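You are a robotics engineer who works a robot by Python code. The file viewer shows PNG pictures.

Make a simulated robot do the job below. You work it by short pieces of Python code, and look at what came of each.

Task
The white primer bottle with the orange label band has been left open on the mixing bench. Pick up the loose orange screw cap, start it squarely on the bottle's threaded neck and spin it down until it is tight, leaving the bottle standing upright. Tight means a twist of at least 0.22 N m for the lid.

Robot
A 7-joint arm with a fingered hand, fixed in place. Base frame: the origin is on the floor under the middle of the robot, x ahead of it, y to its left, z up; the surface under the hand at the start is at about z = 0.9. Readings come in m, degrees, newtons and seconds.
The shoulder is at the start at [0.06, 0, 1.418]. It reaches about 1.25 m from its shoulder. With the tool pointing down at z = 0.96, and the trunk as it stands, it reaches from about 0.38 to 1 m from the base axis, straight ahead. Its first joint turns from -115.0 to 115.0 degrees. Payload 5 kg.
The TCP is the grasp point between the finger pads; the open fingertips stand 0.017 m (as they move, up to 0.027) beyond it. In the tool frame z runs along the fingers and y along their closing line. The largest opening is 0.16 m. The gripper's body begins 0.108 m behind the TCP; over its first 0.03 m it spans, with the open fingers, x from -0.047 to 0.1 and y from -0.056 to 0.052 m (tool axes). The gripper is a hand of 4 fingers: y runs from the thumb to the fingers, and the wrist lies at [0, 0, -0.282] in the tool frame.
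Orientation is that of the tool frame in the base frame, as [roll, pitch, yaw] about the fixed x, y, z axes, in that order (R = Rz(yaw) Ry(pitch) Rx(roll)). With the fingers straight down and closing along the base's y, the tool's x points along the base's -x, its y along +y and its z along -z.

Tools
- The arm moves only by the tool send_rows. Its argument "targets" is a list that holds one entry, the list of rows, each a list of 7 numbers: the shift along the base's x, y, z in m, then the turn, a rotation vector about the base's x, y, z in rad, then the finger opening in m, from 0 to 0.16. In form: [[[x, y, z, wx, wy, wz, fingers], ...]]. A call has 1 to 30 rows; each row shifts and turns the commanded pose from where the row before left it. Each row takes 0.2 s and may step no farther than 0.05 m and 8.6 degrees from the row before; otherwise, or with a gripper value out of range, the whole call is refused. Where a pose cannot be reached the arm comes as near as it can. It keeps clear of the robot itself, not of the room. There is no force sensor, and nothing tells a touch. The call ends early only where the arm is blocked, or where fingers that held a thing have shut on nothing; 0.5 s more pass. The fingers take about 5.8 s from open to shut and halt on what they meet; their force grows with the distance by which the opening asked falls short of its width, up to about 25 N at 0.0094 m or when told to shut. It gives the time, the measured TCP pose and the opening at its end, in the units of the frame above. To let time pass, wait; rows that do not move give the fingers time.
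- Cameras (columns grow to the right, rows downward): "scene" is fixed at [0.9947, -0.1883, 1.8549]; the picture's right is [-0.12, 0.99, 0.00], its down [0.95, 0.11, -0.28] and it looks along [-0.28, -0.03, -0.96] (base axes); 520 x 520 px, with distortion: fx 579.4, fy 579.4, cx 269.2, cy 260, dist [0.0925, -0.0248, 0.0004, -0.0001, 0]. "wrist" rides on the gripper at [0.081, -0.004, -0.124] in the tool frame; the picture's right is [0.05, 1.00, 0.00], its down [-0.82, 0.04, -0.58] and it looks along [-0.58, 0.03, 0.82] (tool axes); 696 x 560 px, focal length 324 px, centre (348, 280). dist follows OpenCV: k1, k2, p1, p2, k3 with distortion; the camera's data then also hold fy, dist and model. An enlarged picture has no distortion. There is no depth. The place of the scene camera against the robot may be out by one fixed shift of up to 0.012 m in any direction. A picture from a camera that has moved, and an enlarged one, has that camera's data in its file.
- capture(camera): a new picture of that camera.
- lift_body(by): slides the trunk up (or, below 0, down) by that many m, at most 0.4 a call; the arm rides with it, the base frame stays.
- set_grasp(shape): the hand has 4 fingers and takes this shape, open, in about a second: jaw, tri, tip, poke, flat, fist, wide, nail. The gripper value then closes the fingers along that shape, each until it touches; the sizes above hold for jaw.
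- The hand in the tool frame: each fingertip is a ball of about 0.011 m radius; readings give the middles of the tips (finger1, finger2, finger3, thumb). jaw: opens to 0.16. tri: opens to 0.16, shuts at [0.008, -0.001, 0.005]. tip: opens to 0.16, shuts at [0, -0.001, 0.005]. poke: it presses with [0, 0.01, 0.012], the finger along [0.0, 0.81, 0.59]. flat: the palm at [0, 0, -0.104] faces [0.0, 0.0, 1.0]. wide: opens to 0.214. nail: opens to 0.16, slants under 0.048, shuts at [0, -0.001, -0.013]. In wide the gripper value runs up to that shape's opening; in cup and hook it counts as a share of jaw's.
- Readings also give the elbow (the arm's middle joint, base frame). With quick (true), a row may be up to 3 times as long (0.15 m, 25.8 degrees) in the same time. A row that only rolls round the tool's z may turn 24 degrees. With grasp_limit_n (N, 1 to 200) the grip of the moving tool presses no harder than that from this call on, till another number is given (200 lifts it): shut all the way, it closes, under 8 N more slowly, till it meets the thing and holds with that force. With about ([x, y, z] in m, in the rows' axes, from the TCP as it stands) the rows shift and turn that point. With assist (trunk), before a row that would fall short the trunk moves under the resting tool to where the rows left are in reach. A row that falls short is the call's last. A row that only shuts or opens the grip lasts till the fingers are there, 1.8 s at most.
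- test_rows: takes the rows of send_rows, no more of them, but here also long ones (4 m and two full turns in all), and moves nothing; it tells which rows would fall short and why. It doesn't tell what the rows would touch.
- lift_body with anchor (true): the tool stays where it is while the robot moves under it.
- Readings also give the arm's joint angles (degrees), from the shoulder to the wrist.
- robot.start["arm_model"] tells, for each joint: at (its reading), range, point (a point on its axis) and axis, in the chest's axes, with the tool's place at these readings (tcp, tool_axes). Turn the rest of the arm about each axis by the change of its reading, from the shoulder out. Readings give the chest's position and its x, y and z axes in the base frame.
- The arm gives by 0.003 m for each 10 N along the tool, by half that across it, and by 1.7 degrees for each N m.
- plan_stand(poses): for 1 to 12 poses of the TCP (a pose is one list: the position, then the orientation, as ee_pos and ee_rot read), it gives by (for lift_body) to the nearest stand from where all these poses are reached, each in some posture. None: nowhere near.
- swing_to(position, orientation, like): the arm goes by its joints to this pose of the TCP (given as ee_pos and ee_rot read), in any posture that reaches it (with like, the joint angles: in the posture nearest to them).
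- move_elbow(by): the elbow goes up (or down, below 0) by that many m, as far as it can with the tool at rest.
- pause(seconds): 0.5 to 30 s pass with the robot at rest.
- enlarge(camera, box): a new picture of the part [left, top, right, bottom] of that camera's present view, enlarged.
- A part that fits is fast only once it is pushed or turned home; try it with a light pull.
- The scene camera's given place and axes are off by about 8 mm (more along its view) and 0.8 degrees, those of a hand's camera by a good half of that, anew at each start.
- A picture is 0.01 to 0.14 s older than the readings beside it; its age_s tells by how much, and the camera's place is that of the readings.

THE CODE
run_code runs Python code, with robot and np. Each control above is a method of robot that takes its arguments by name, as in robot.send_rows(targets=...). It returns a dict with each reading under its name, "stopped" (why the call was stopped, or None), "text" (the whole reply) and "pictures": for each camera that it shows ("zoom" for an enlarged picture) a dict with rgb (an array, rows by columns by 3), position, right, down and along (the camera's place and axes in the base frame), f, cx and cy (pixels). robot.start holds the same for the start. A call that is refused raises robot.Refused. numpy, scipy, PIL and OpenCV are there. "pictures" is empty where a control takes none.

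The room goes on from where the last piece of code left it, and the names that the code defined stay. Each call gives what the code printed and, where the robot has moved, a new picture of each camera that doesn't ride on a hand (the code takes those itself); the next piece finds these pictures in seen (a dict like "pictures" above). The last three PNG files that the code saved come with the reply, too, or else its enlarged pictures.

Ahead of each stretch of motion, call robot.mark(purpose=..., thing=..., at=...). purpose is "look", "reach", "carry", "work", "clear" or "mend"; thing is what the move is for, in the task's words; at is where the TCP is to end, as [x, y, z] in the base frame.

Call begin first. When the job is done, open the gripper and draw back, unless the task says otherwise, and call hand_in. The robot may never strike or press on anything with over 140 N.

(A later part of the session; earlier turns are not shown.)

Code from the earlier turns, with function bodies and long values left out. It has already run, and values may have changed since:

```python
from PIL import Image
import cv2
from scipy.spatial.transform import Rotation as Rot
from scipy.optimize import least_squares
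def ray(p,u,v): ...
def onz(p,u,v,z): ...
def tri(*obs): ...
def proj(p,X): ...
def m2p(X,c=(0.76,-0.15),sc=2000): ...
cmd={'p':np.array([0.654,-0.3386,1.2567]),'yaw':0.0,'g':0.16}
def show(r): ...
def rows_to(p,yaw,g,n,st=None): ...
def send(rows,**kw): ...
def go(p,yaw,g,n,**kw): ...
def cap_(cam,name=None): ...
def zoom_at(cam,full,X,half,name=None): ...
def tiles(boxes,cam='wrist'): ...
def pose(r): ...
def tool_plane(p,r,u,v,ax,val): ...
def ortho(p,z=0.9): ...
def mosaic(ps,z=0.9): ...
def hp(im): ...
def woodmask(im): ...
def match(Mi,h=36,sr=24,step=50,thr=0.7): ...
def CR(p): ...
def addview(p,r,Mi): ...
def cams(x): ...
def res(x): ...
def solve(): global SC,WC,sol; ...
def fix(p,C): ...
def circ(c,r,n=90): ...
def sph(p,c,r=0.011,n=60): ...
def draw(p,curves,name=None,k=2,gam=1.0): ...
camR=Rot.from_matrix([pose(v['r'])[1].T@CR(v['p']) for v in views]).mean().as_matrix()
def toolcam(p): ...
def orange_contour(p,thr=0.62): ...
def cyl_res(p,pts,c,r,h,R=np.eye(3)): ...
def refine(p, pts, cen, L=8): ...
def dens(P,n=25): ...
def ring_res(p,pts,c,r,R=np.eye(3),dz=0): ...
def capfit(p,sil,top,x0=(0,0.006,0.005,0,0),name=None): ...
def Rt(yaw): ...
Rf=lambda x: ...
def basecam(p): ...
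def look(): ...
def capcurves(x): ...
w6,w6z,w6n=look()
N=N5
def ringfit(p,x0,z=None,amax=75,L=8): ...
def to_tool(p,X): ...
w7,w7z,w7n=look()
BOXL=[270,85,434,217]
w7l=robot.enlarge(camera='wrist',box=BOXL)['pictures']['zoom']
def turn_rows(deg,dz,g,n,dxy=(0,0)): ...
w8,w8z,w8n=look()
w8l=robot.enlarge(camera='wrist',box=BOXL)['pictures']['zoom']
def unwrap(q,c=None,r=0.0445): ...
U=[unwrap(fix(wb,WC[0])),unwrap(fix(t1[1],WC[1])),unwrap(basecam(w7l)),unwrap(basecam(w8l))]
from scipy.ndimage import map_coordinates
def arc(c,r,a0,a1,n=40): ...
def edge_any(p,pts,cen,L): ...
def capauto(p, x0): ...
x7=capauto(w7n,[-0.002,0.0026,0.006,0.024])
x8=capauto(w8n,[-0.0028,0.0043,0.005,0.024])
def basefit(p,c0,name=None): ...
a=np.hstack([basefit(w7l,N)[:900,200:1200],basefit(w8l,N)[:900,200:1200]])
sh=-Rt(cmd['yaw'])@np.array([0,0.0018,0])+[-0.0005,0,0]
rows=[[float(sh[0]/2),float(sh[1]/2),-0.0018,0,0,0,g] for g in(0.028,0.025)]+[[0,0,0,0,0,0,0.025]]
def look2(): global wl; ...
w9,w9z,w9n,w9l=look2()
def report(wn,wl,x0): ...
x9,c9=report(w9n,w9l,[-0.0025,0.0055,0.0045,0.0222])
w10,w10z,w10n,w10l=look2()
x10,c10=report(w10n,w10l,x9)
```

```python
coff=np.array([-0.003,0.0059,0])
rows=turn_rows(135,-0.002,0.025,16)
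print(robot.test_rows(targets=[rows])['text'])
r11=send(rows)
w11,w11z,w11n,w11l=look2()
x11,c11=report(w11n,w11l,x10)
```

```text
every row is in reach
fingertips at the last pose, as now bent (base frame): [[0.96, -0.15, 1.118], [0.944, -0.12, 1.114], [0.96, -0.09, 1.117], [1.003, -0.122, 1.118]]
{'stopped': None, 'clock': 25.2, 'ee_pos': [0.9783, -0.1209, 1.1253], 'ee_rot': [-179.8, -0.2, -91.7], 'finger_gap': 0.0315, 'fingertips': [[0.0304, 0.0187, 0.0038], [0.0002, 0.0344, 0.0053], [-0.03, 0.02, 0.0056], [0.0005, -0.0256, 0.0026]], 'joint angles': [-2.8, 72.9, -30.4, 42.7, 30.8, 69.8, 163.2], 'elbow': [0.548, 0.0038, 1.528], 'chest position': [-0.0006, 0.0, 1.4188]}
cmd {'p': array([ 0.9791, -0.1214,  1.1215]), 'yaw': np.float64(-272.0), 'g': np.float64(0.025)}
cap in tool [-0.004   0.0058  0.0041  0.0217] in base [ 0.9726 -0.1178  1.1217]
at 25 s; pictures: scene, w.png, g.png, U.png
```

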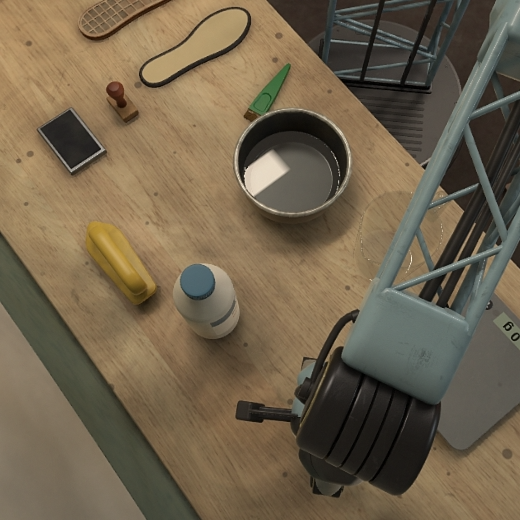

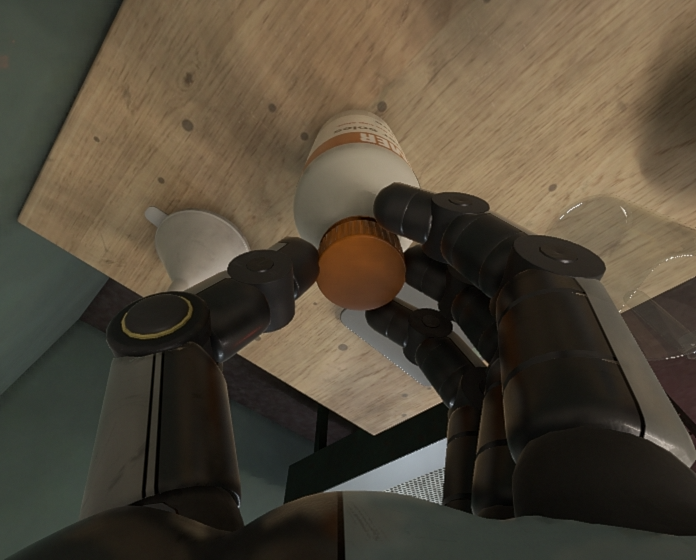

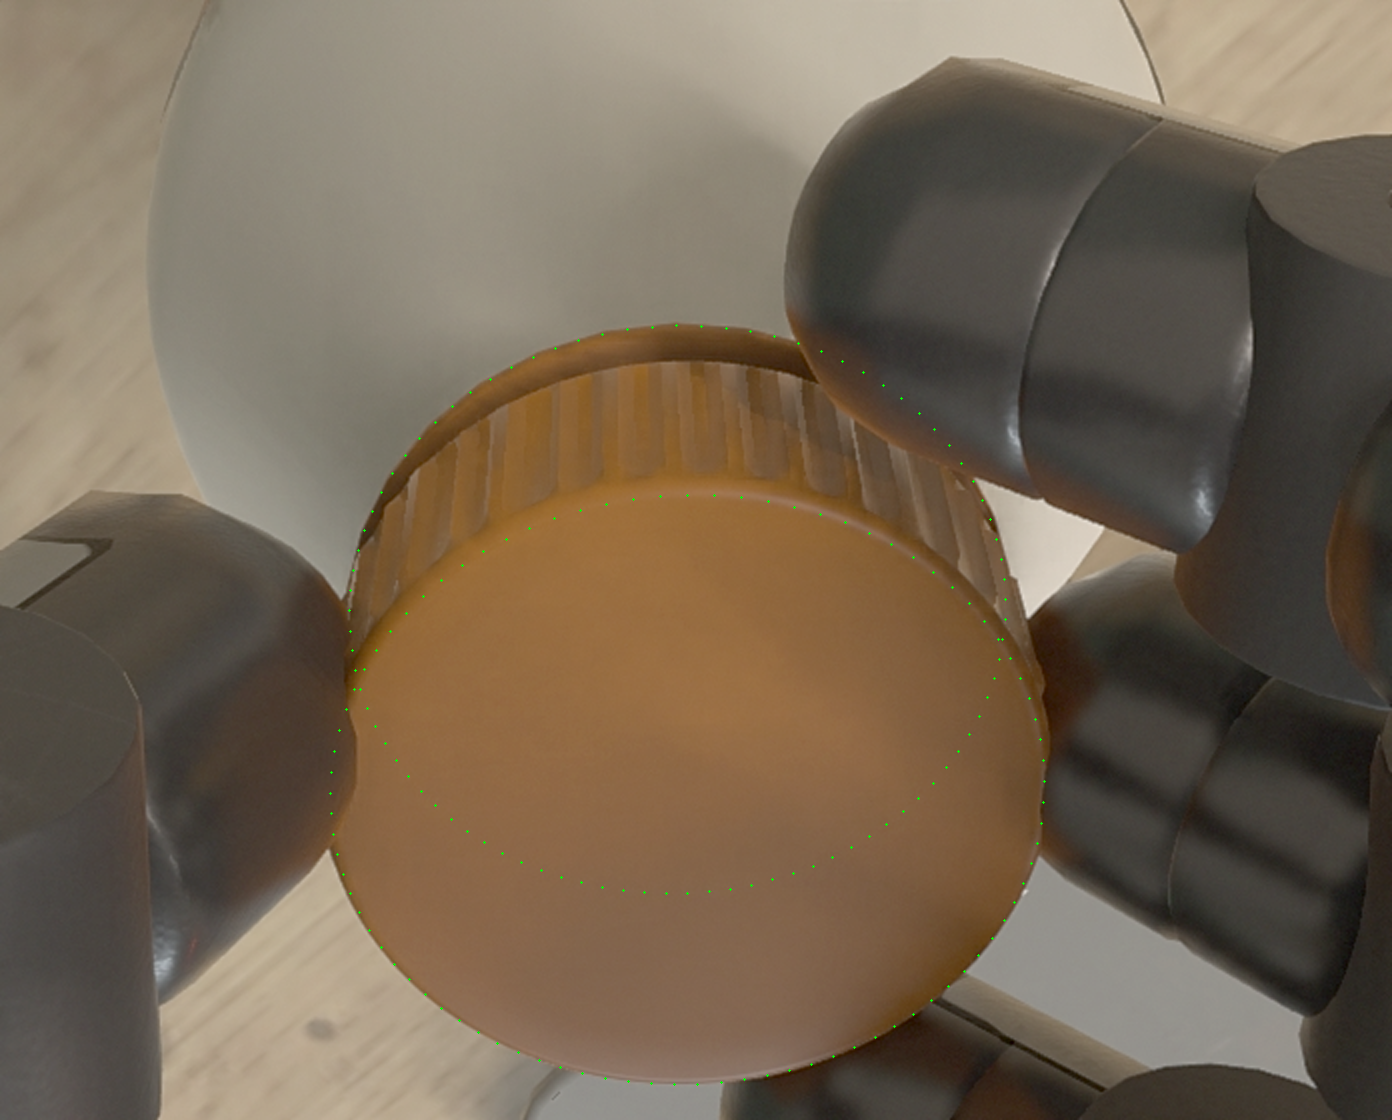

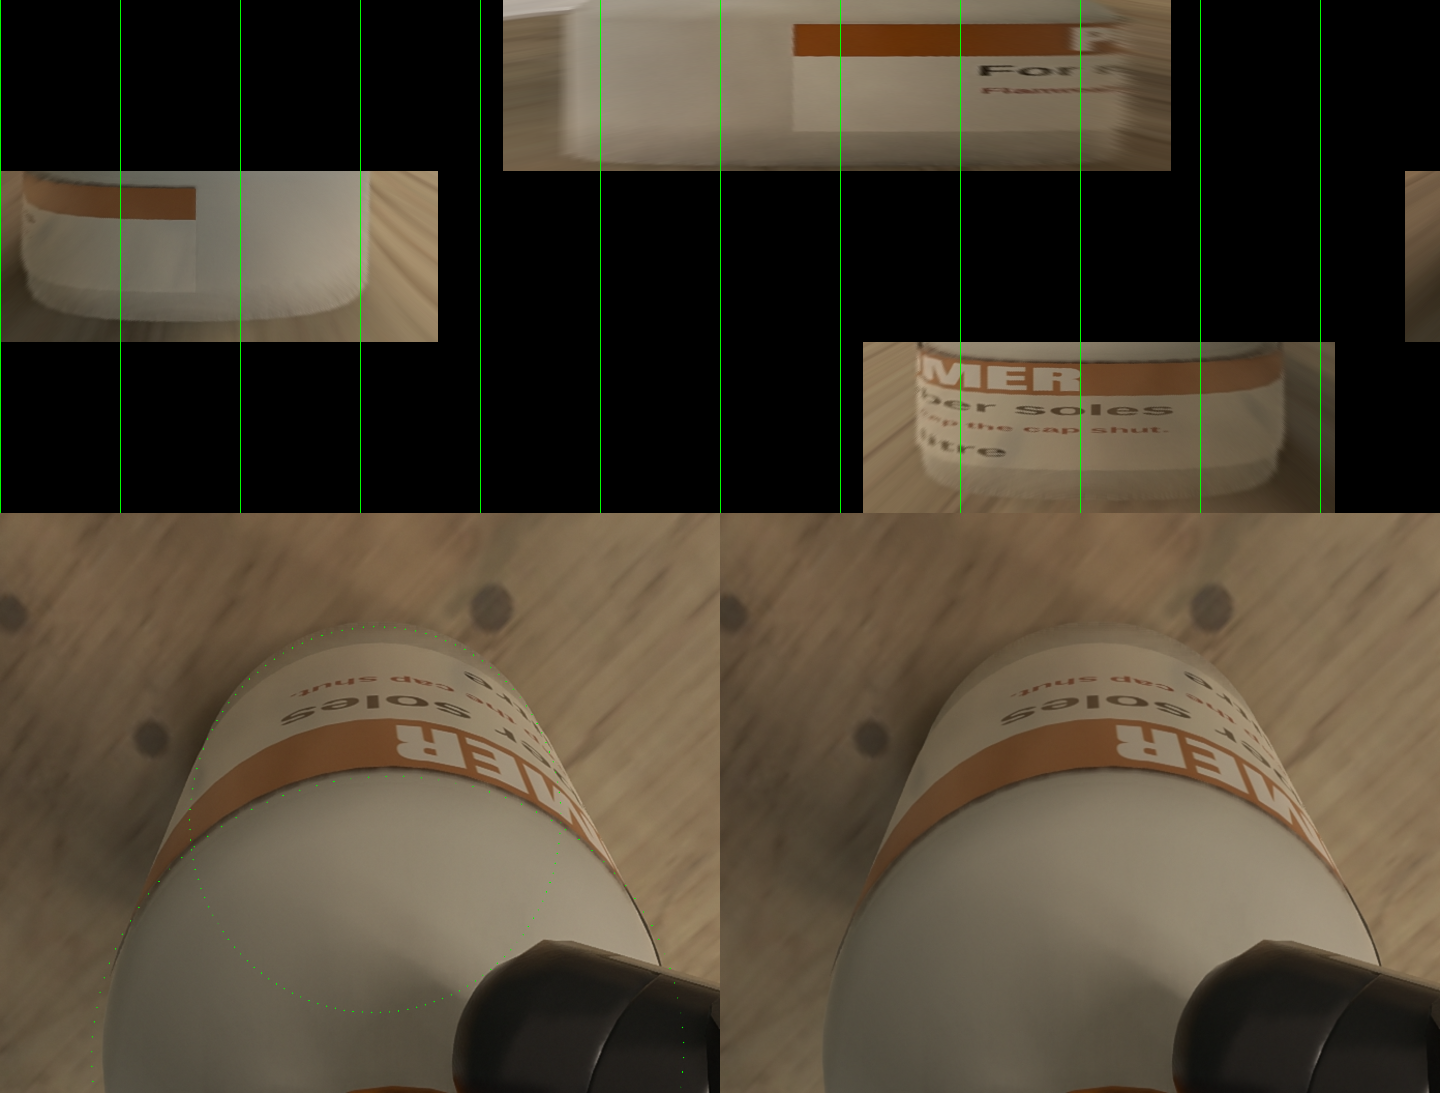

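```python
for dg in (8,16,24,32,40):
    print(dg,robot.test_rows(targets=[turn_rows(dg,-0.004,0.025,int(dg/4))])['text'].split('\n')[0][:300])
def capstrip(p,x):
    qt=toolcam(p);a=np.radians(np.arange(-70,50,0.1));z=np.arange(-0.002,0.028,0.0002);A,Z=np.meshgrid(a,z)
    P=np.c_[x[0]+0.022*np.cos(A).ravel(),x[1]+0.022*np.sin(A).ravel(),x[2]+Z.ravel()];uv=(proj(qt,P)-0.5).astype(np.float32)
    im=cv2.remap(p['rgb'],uv[:,0].reshape(A.shape),uv[:,1].reshape(A.shape),cv2.INTER_CUBIC);im=(255*(im/255.)**0.6).astype(np.uint8)
    im[:12,::100]=(0,255,0);return im
S=[capstrip(p,x) for p,x in((w7z,x7),(w8z,x8),(w9z,x9),(w10z,x10),(w11z,x11))]
Image.fromarray(np.vstack(S)).save('S.png')
for p,y in((w6,66),(w7,66),(w8,-27),(w9,-27),(w10,-137),(w11,-272)):
    print(y,np.degrees(Rot.from_matrix(CR(p)@camR.T@Rt(y).T).as_rotvec()))
```

```text
8 every row is in reach
16 every row is in reach
24 would fall short: row 6 (row 6: joint 7 at its end (1 is at the shoulder); short by 0.002 m and 3.0 degrees; another posture of the arm reaches the last pose; with assist the robot looks for a place from which the rows are in reach)
32 would fall short: row 6, 7, 8 (row 6: joint 7 at its end (1 is at the shoulder); short by 0.002 m and 3.0 degrees; another posture of the arm reaches the last pose; with assist the robot looks for a place from which the rows are in reach)
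40 would fall short: row 6, 7, 8, 9, 10 (row 6: joint 7 at its end (1 is at the shoulder); short by 0.002 m and 3.0 degrees; another posture of the arm reaches the last pose; with assist the robot looks for a place from which the rows are in reach)
66 [-0.1124 -0.0668  0.1949]
66 [-0.2546 -0.1719  0.205 ]
-27 [ 0.272  -0.129  -0.2699]
-27 [ 0.3083 -0.2691 -0.3543]
-137 [-0.3713 -0.1466 -0.0726]
-272 [-0.2062 -0.2733  0.3329]
at 25 s; pictures: scene, S.png
```

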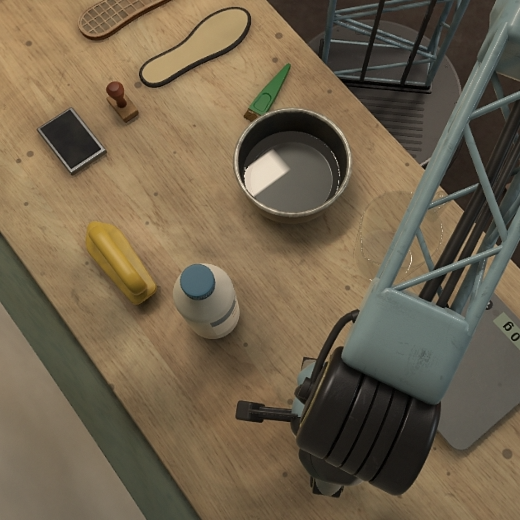

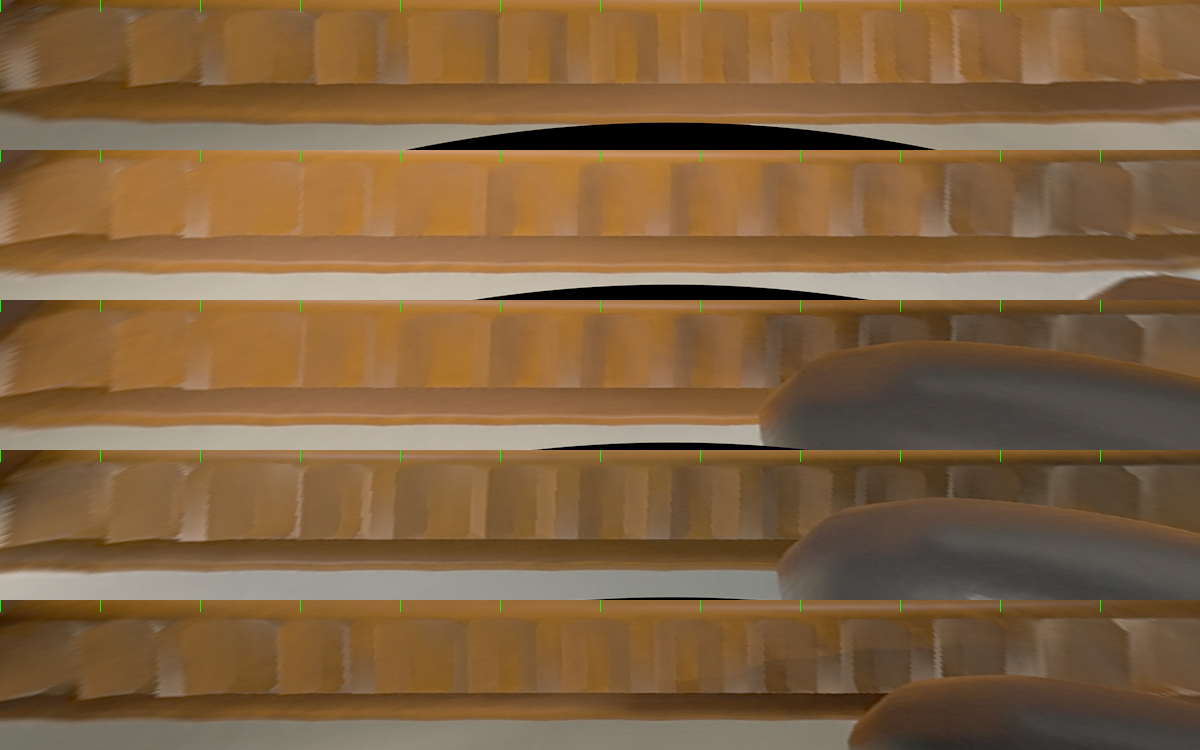

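```python
coff=np.array([-0.0034,0.0058,0])
rows=[[0,0,-0.0025,0,0,0,0.025]]*2+turn_rows(18,-0.0005,0.025,6)
r12=send(rows)
w12,w12z,w12n,w12l=look2()
x12,c12=report(w12n,w12l,x11)
S.append(capstrip(w12z,x12));Image.fromarray(np.vstack(S[-3:])).save('S.png')
print(np.degrees(Rot.from_matrix(CR(w12)@camR.T@Rt(cmd['yaw']).T).as_rotvec()))
```

```text
{'stopped': None, 'clock': 27.2, 'ee_pos': [0.9767, -0.1214, 1.1234], 'ee_rot': [179.8, -0.1, -110.1], 'finger_gap': 0.0311, 'fingertips': [[0.0298, 0.0184, 0.0046], [-0.0005, 0.0357, 0.0063], [-0.03, 0.02, 0.0056], [0.0003, -0.0236, 0.0027]], 'joint angles': [-10.3, 81.0, -62.1, 42.4, 62.8, 78.9, 173.0], 'elbow': [0.5553, 0.0506, 1.4734], 'chest position': [-0.0024, 0.0005, 1.4172]}
cmd {'p': array([ 0.9777, -0.1229,  1.116 ]), 'yaw': np.float64(-290.0), 'g': np.float64(0.025)}
cap in tool [-0.003   0.0073  0.0016  0.0206] in base [ 0.9704 -0.1172  1.1219]
[ 0.0027  0.1693 -0.1769]
at 27 s; pictures: scene, g.png, U.png, S.png
```

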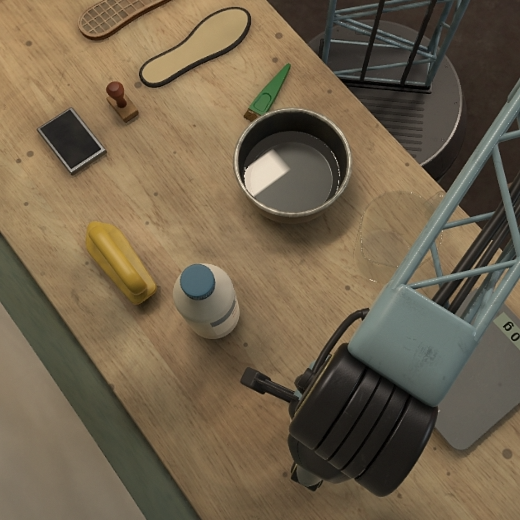

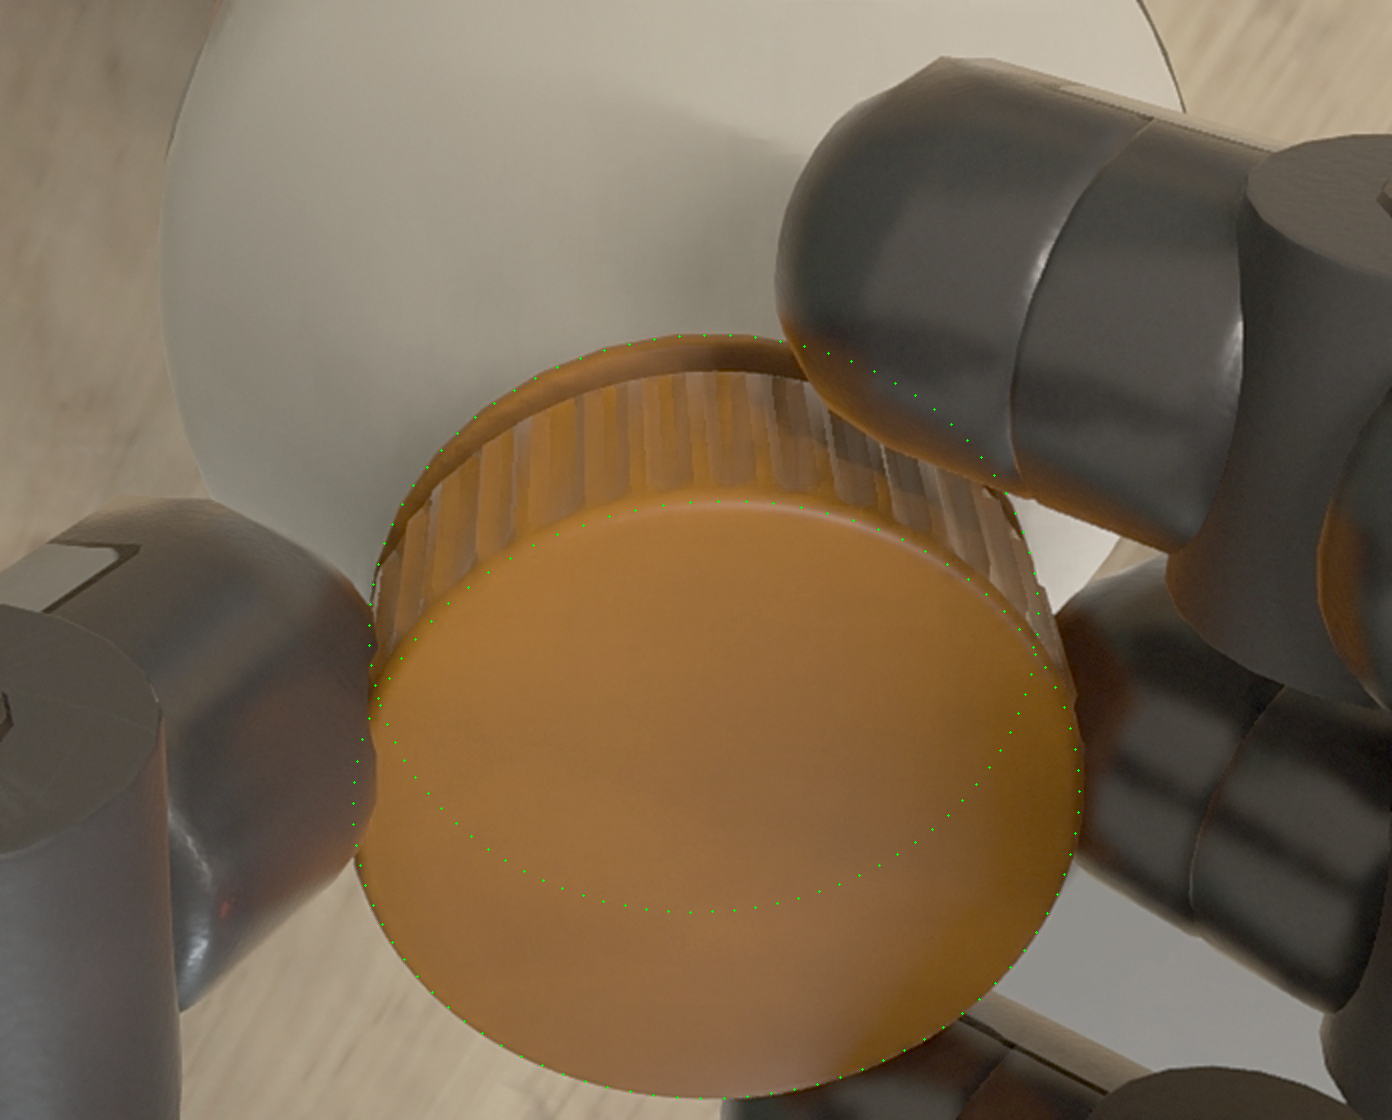

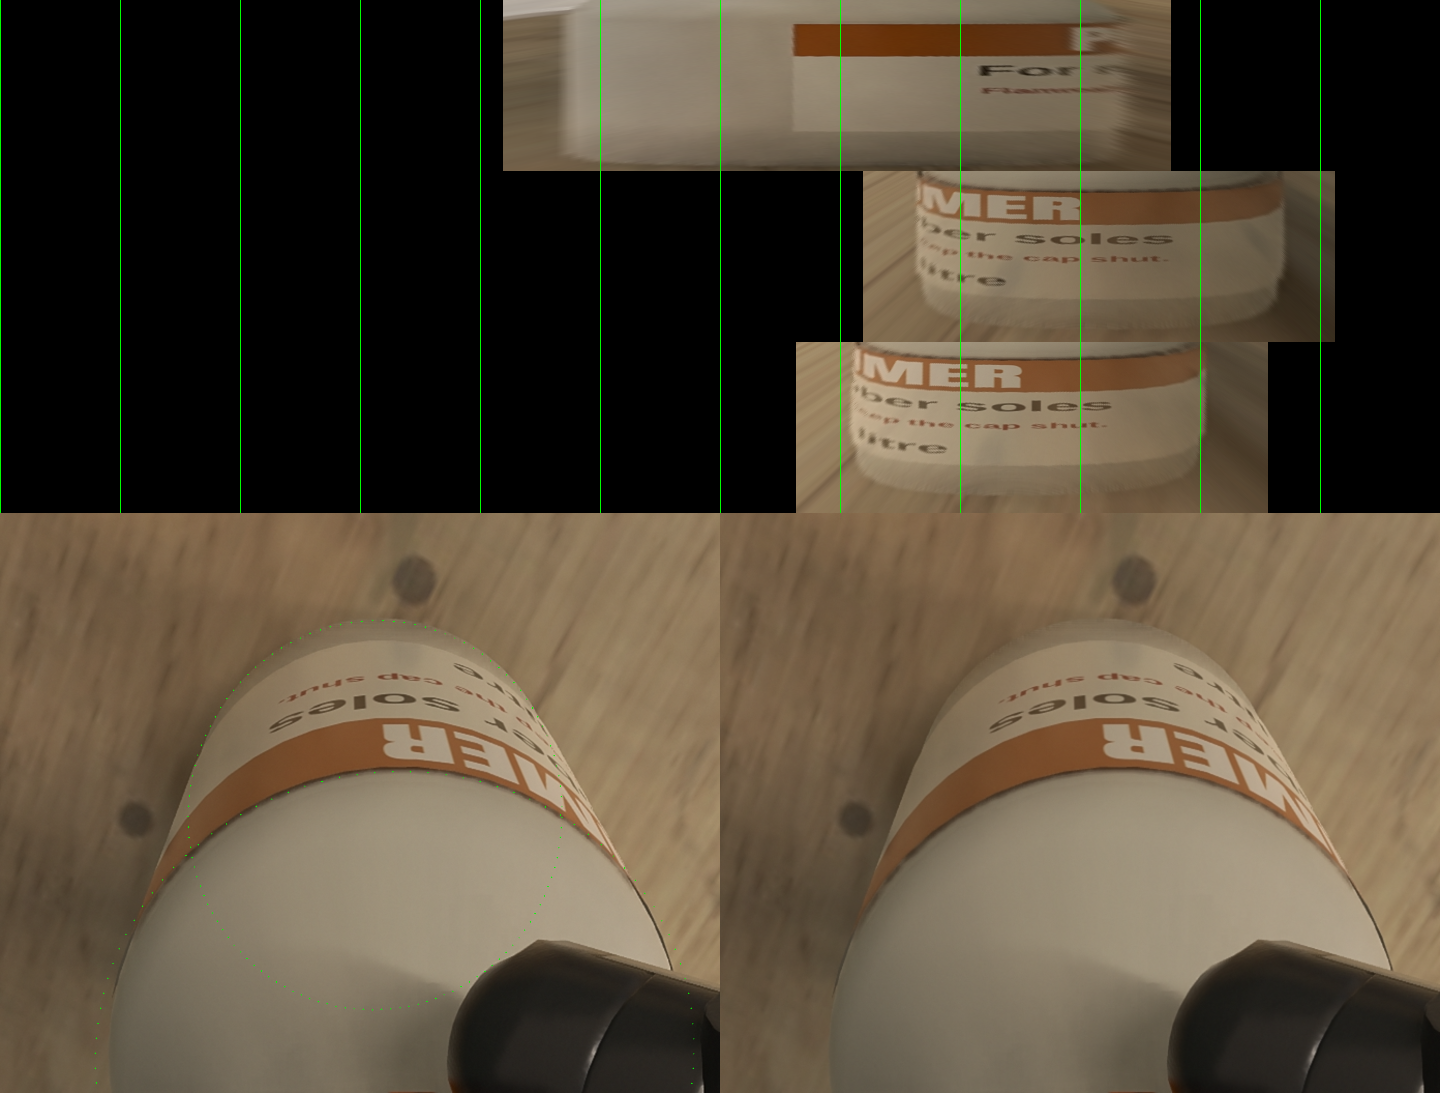

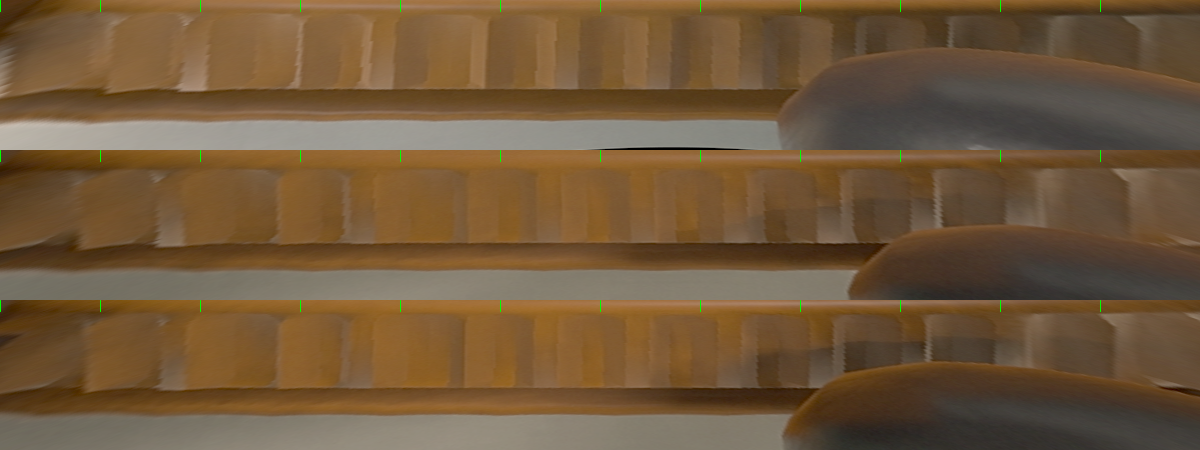

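```python
robot.mark(purpose='reach',thing='orange screw cap',at=[0.972,-0.118,1.125])
axis=np.array([0.9712,-0.1180])
def tcp_for(yaw,off,z): return np.r_[axis-(Rt(yaw)@np.array([*off,0]))[:2],z]
def path(wps):
    rows=[];pp,py=cmd['p'].copy(),cmd['yaw']
    for p_,y_,g in wps:
        rows.append([*map(float,p_-pp),0,0,float(np.radians(y_-py)),float(g)]);pp,py=p_,y_
    return rows
y=-290
print(tcp_for(y,(-0.003,0.0073),0),cmd)
wps=[(tcp_for(y,(-0.003,0.0068),1.120),y,0.025),(tcp_for(y,(-0.003,0.005),1.1235),y,0.030),(tcp_for(y,(-0.003,0.0025),1.125),y,0.0355),
     (tcp_for(y,(-0.003,0.001),1.125),y,0.041),(tcp_for(y,(-0.0025,0.0005),1.125),y,0.0465),(tcp_for(y,(-0.002,0.0005),1.125),y,0.052),(tcp_for(y,(-0.001,0.0005),1.125),y,0.0575)]
for i in range(1,13):
    yy=y+i*8.5;wps.append((tcp_for(yy,(-0.001,0.0005),1.125),yy,0.0575 if i<12 else 0.053))
r13=send(path(wps))
w13,w13z,w13n,w13l=look2()
x13,c13=report(w13n,w13l,[-0.001,0.0005,0.003,0.0208])
```

```text
[ 0.977  -0.1233  0.    ] {'p': array([ 0.9777, -0.1229,  1.116 ]), 'yaw': np.float64(-290.0), 'g': np.float64(0.025)}
{'stopped': None, 'clock': 32.1, 'ee_pos': [0.9714, -0.1167, 1.1242], 'ee_rot': [180.0, 0.2, -7.8], 'finger_gap': 0.0516, 'fingertips': [[0.0296, 0.0368, 0.0056], [-0.0003, 0.0368, 0.0056], [-0.0299, 0.0366, 0.0062], [0.0, -0.0385, 0.0042]], 'joint angles': [-9.7, 77.1, -52.2, 45.1, 52.9, 74.7, 72.1], 'elbow': [0.5508, 0.0468, 1.5044], 'chest position': [0.0002, -0.0007, 1.4178]}
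cmd {'p': array([ 0.9723, -0.1176,  1.125 ]), 'yaw': np.float64(-188.0), 'g': np.float64(0.053)}
cap in tool [-0.0142  0.0016  0.016   0.0331] in base [ 0.9571 -0.1166  1.1074]
at 32 s; pictures: scene, w.png, g.png, U.png
```

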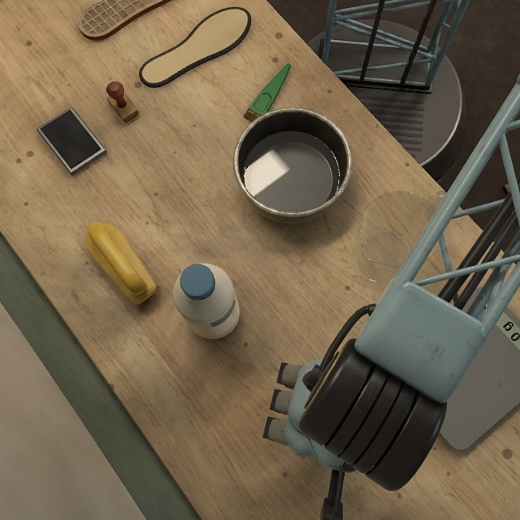

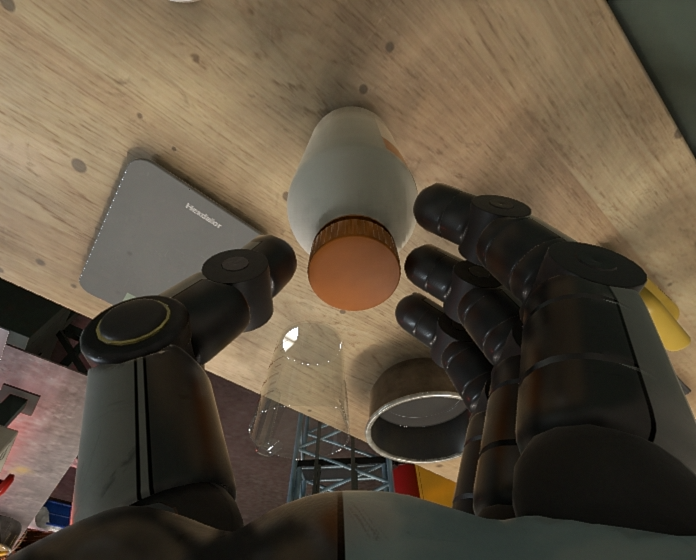

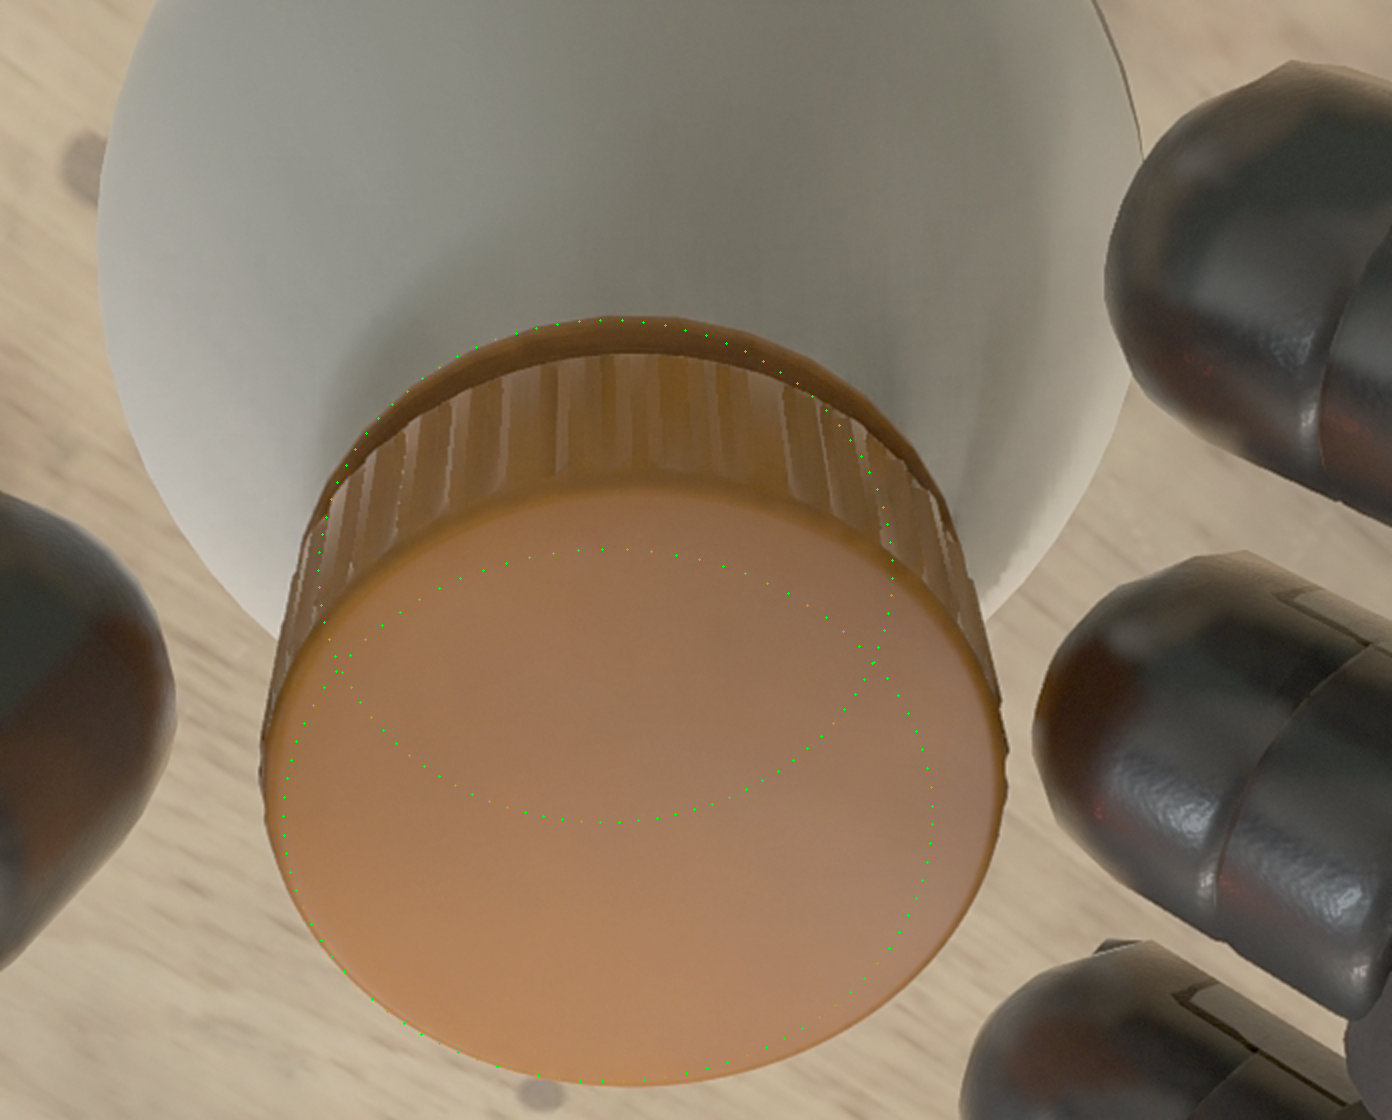

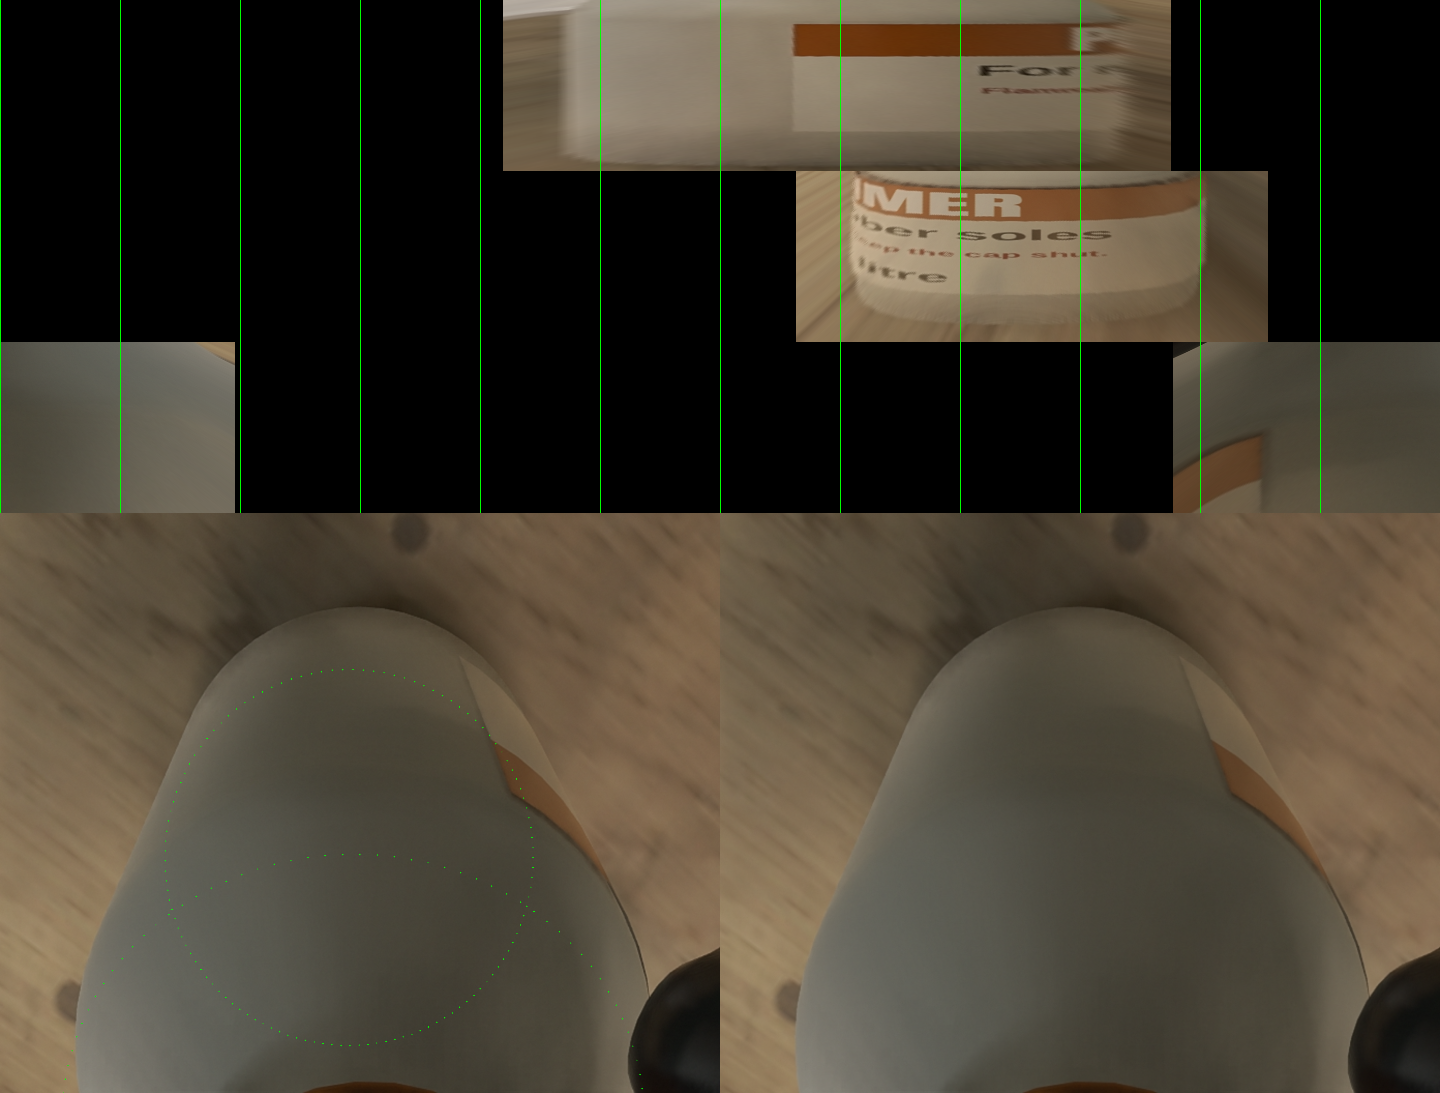

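```python
U.pop()
x13,c13=report(w13n,w13l,[-0.002,0.0024,0.0015,0.0208])
S.append(capstrip(w13z,x13))
T13=tiles([[100,0,350,200],[380,0,630,200],[40,100,290,300]])
print(np.degrees(Rot.from_matrix(CR(w13)@camR.T@Rt(cmd['yaw']).T).as_rotvec()))
```

```text
cap in tool [-0.0013  0.0023  0.0005  0.0199] in base [ 0.9698 -0.119   1.1228]
[-0.09    0.3487  0.106 ]
at 32 s; pictures: g.png, U.png
```

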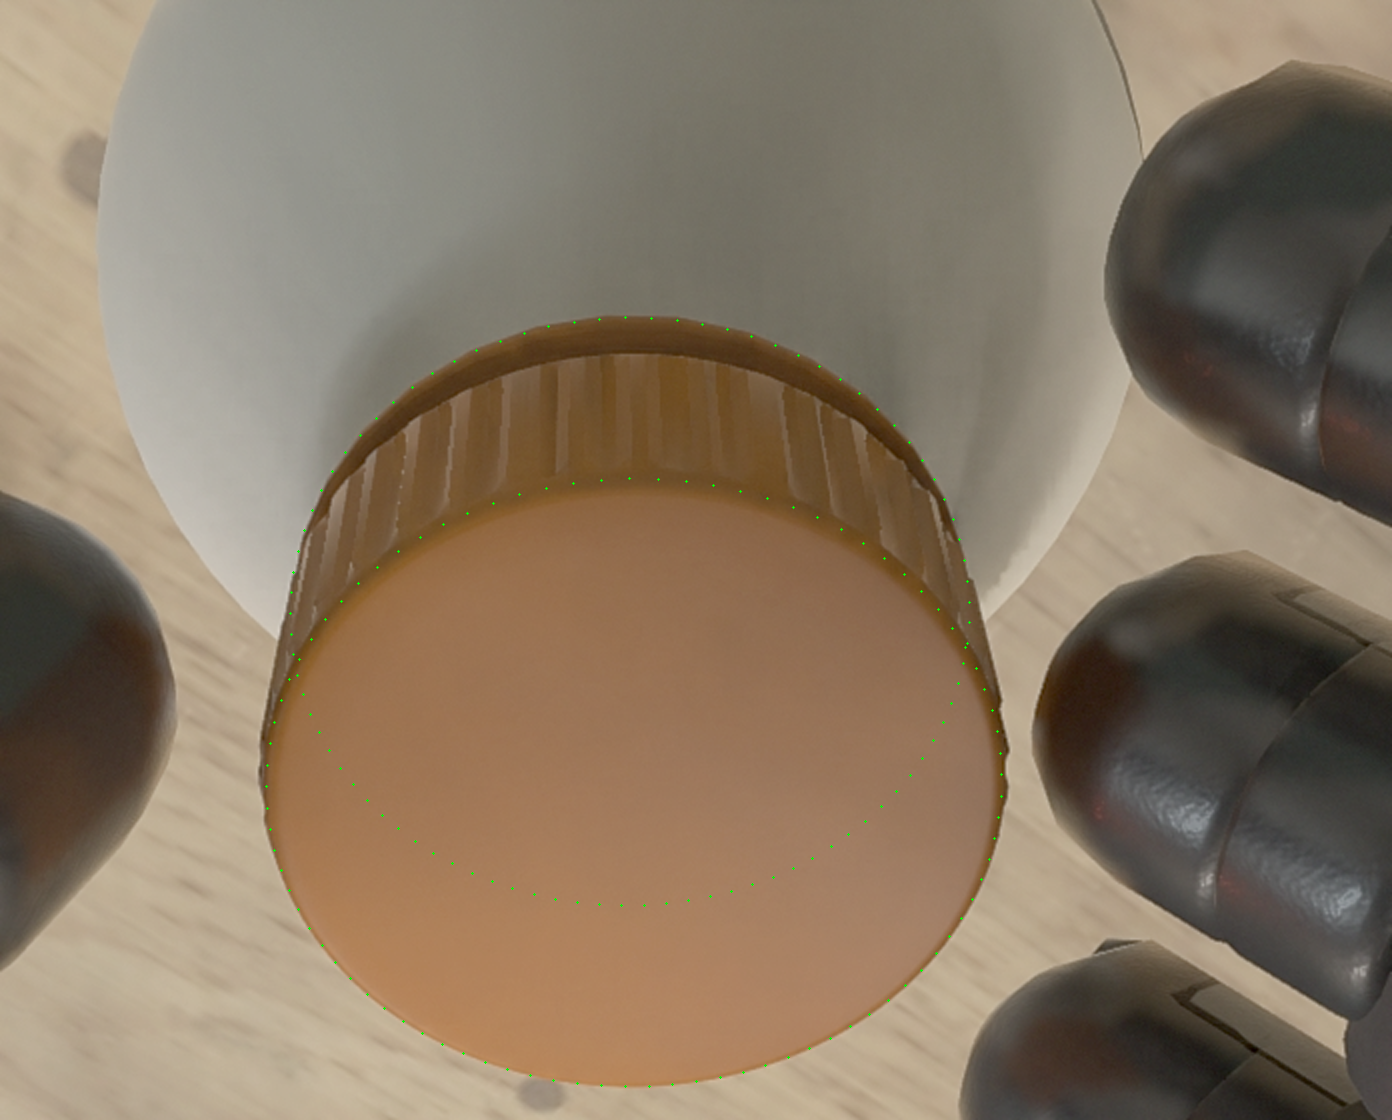

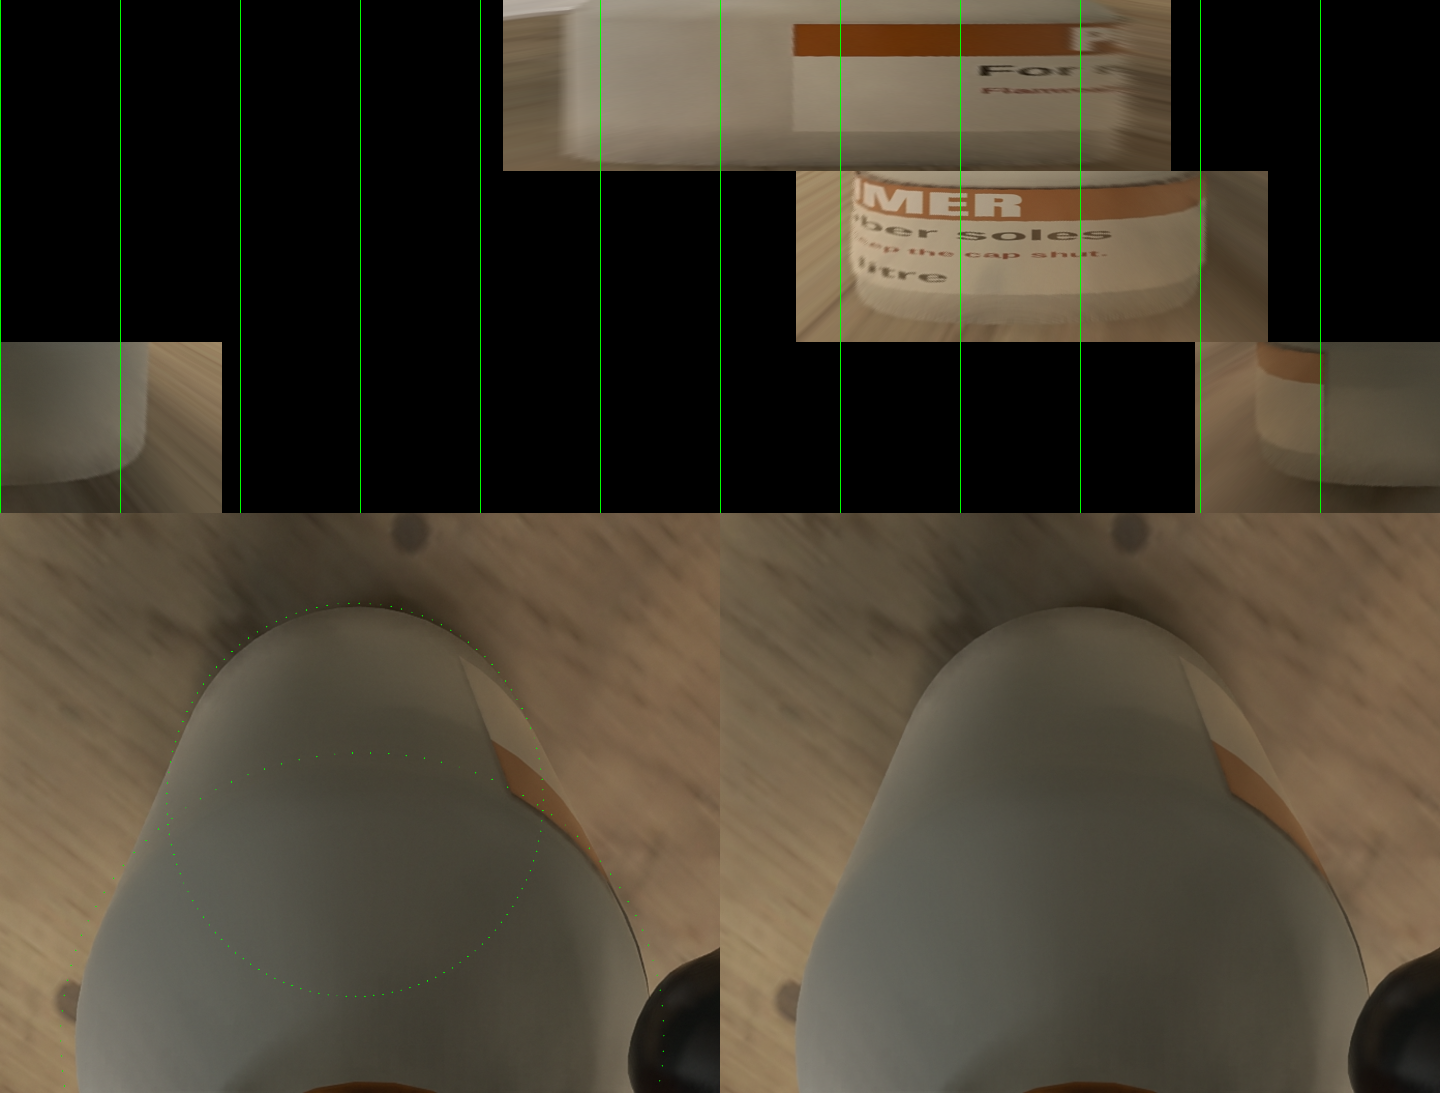

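```python
robot.mark(purpose='work',thing='orange screw cap',at=[0.974,-0.114,1.123])
axis=np.array([0.9700,-0.1193]);y=-188
wps=[(tcp_for(y,(-0.0016,0.0015),1.125),y,0.0475),(tcp_for(y,(-0.0016,0.001),1.125),y,0.042),(tcp_for(y,(-0.0016,0.002),1.125),y,0.0365),
     (tcp_for(y,(-0.0016,0.004),1.1245),y,0.031),(tcp_for(y,(-0.0016,0.0055),1.1235),y,0.025),(tcp_for(y,(-0.0016,0.006),1.121),y,0.025),
     (tcp_for(y,(-0.0016,0.0063),1.118),y,0.025),(tcp_for(y,(-0.0016,0.0065),1.1152),y,0.025)]
r14=send(path(wps))
w14,w14z,w14n,w14l=look2()
x14,c14=report(w14n,w14l,[-0.0016,0.006,0.000,0.0203])
S.append(capstrip(w14z,x14))
T14=tiles([[100,0,350,200],[380,0,630,200],[40,100,290,300]])
print(np.degrees(Rot.from_matrix(CR(w14)@camR.T@Rt(cmd['yaw']).T).as_rotvec()))
```

```text
{'stopped': None, 'clock': 34.7, 'ee_pos': [0.9717, -0.1122, 1.1173], 'ee_rot': [179.6, 0.1, -7.7], 'finger_gap': 0.0315, 'fingertips': [[0.0291, 0.0128, 0.0029], [0.0002, 0.0352, 0.0056], [-0.0301, 0.0146, 0.0031], [0.0004, -0.0244, 0.0013]], 'joint angles': [-9.9, 77.5, -51.9, 45.1, 52.6, 74.2, 72.4], 'elbow': [0.5497, 0.0515, 1.4983], 'chest position': [-0.0003, -0.0004, 1.4179]}
cmd {'p': array([ 0.9725, -0.1131,  1.1152]), 'yaw': np.float64(-188.0), 'g': np.float64(0.025)}
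cap in tool [-0.0006  0.0051 -0.0032  0.0167] in base [ 0.9706 -0.1181  1.1204]
[-0.2814  0.2927  0.27  ]
at 35 s; pictures: scene, w.png, g.png, U.png
```

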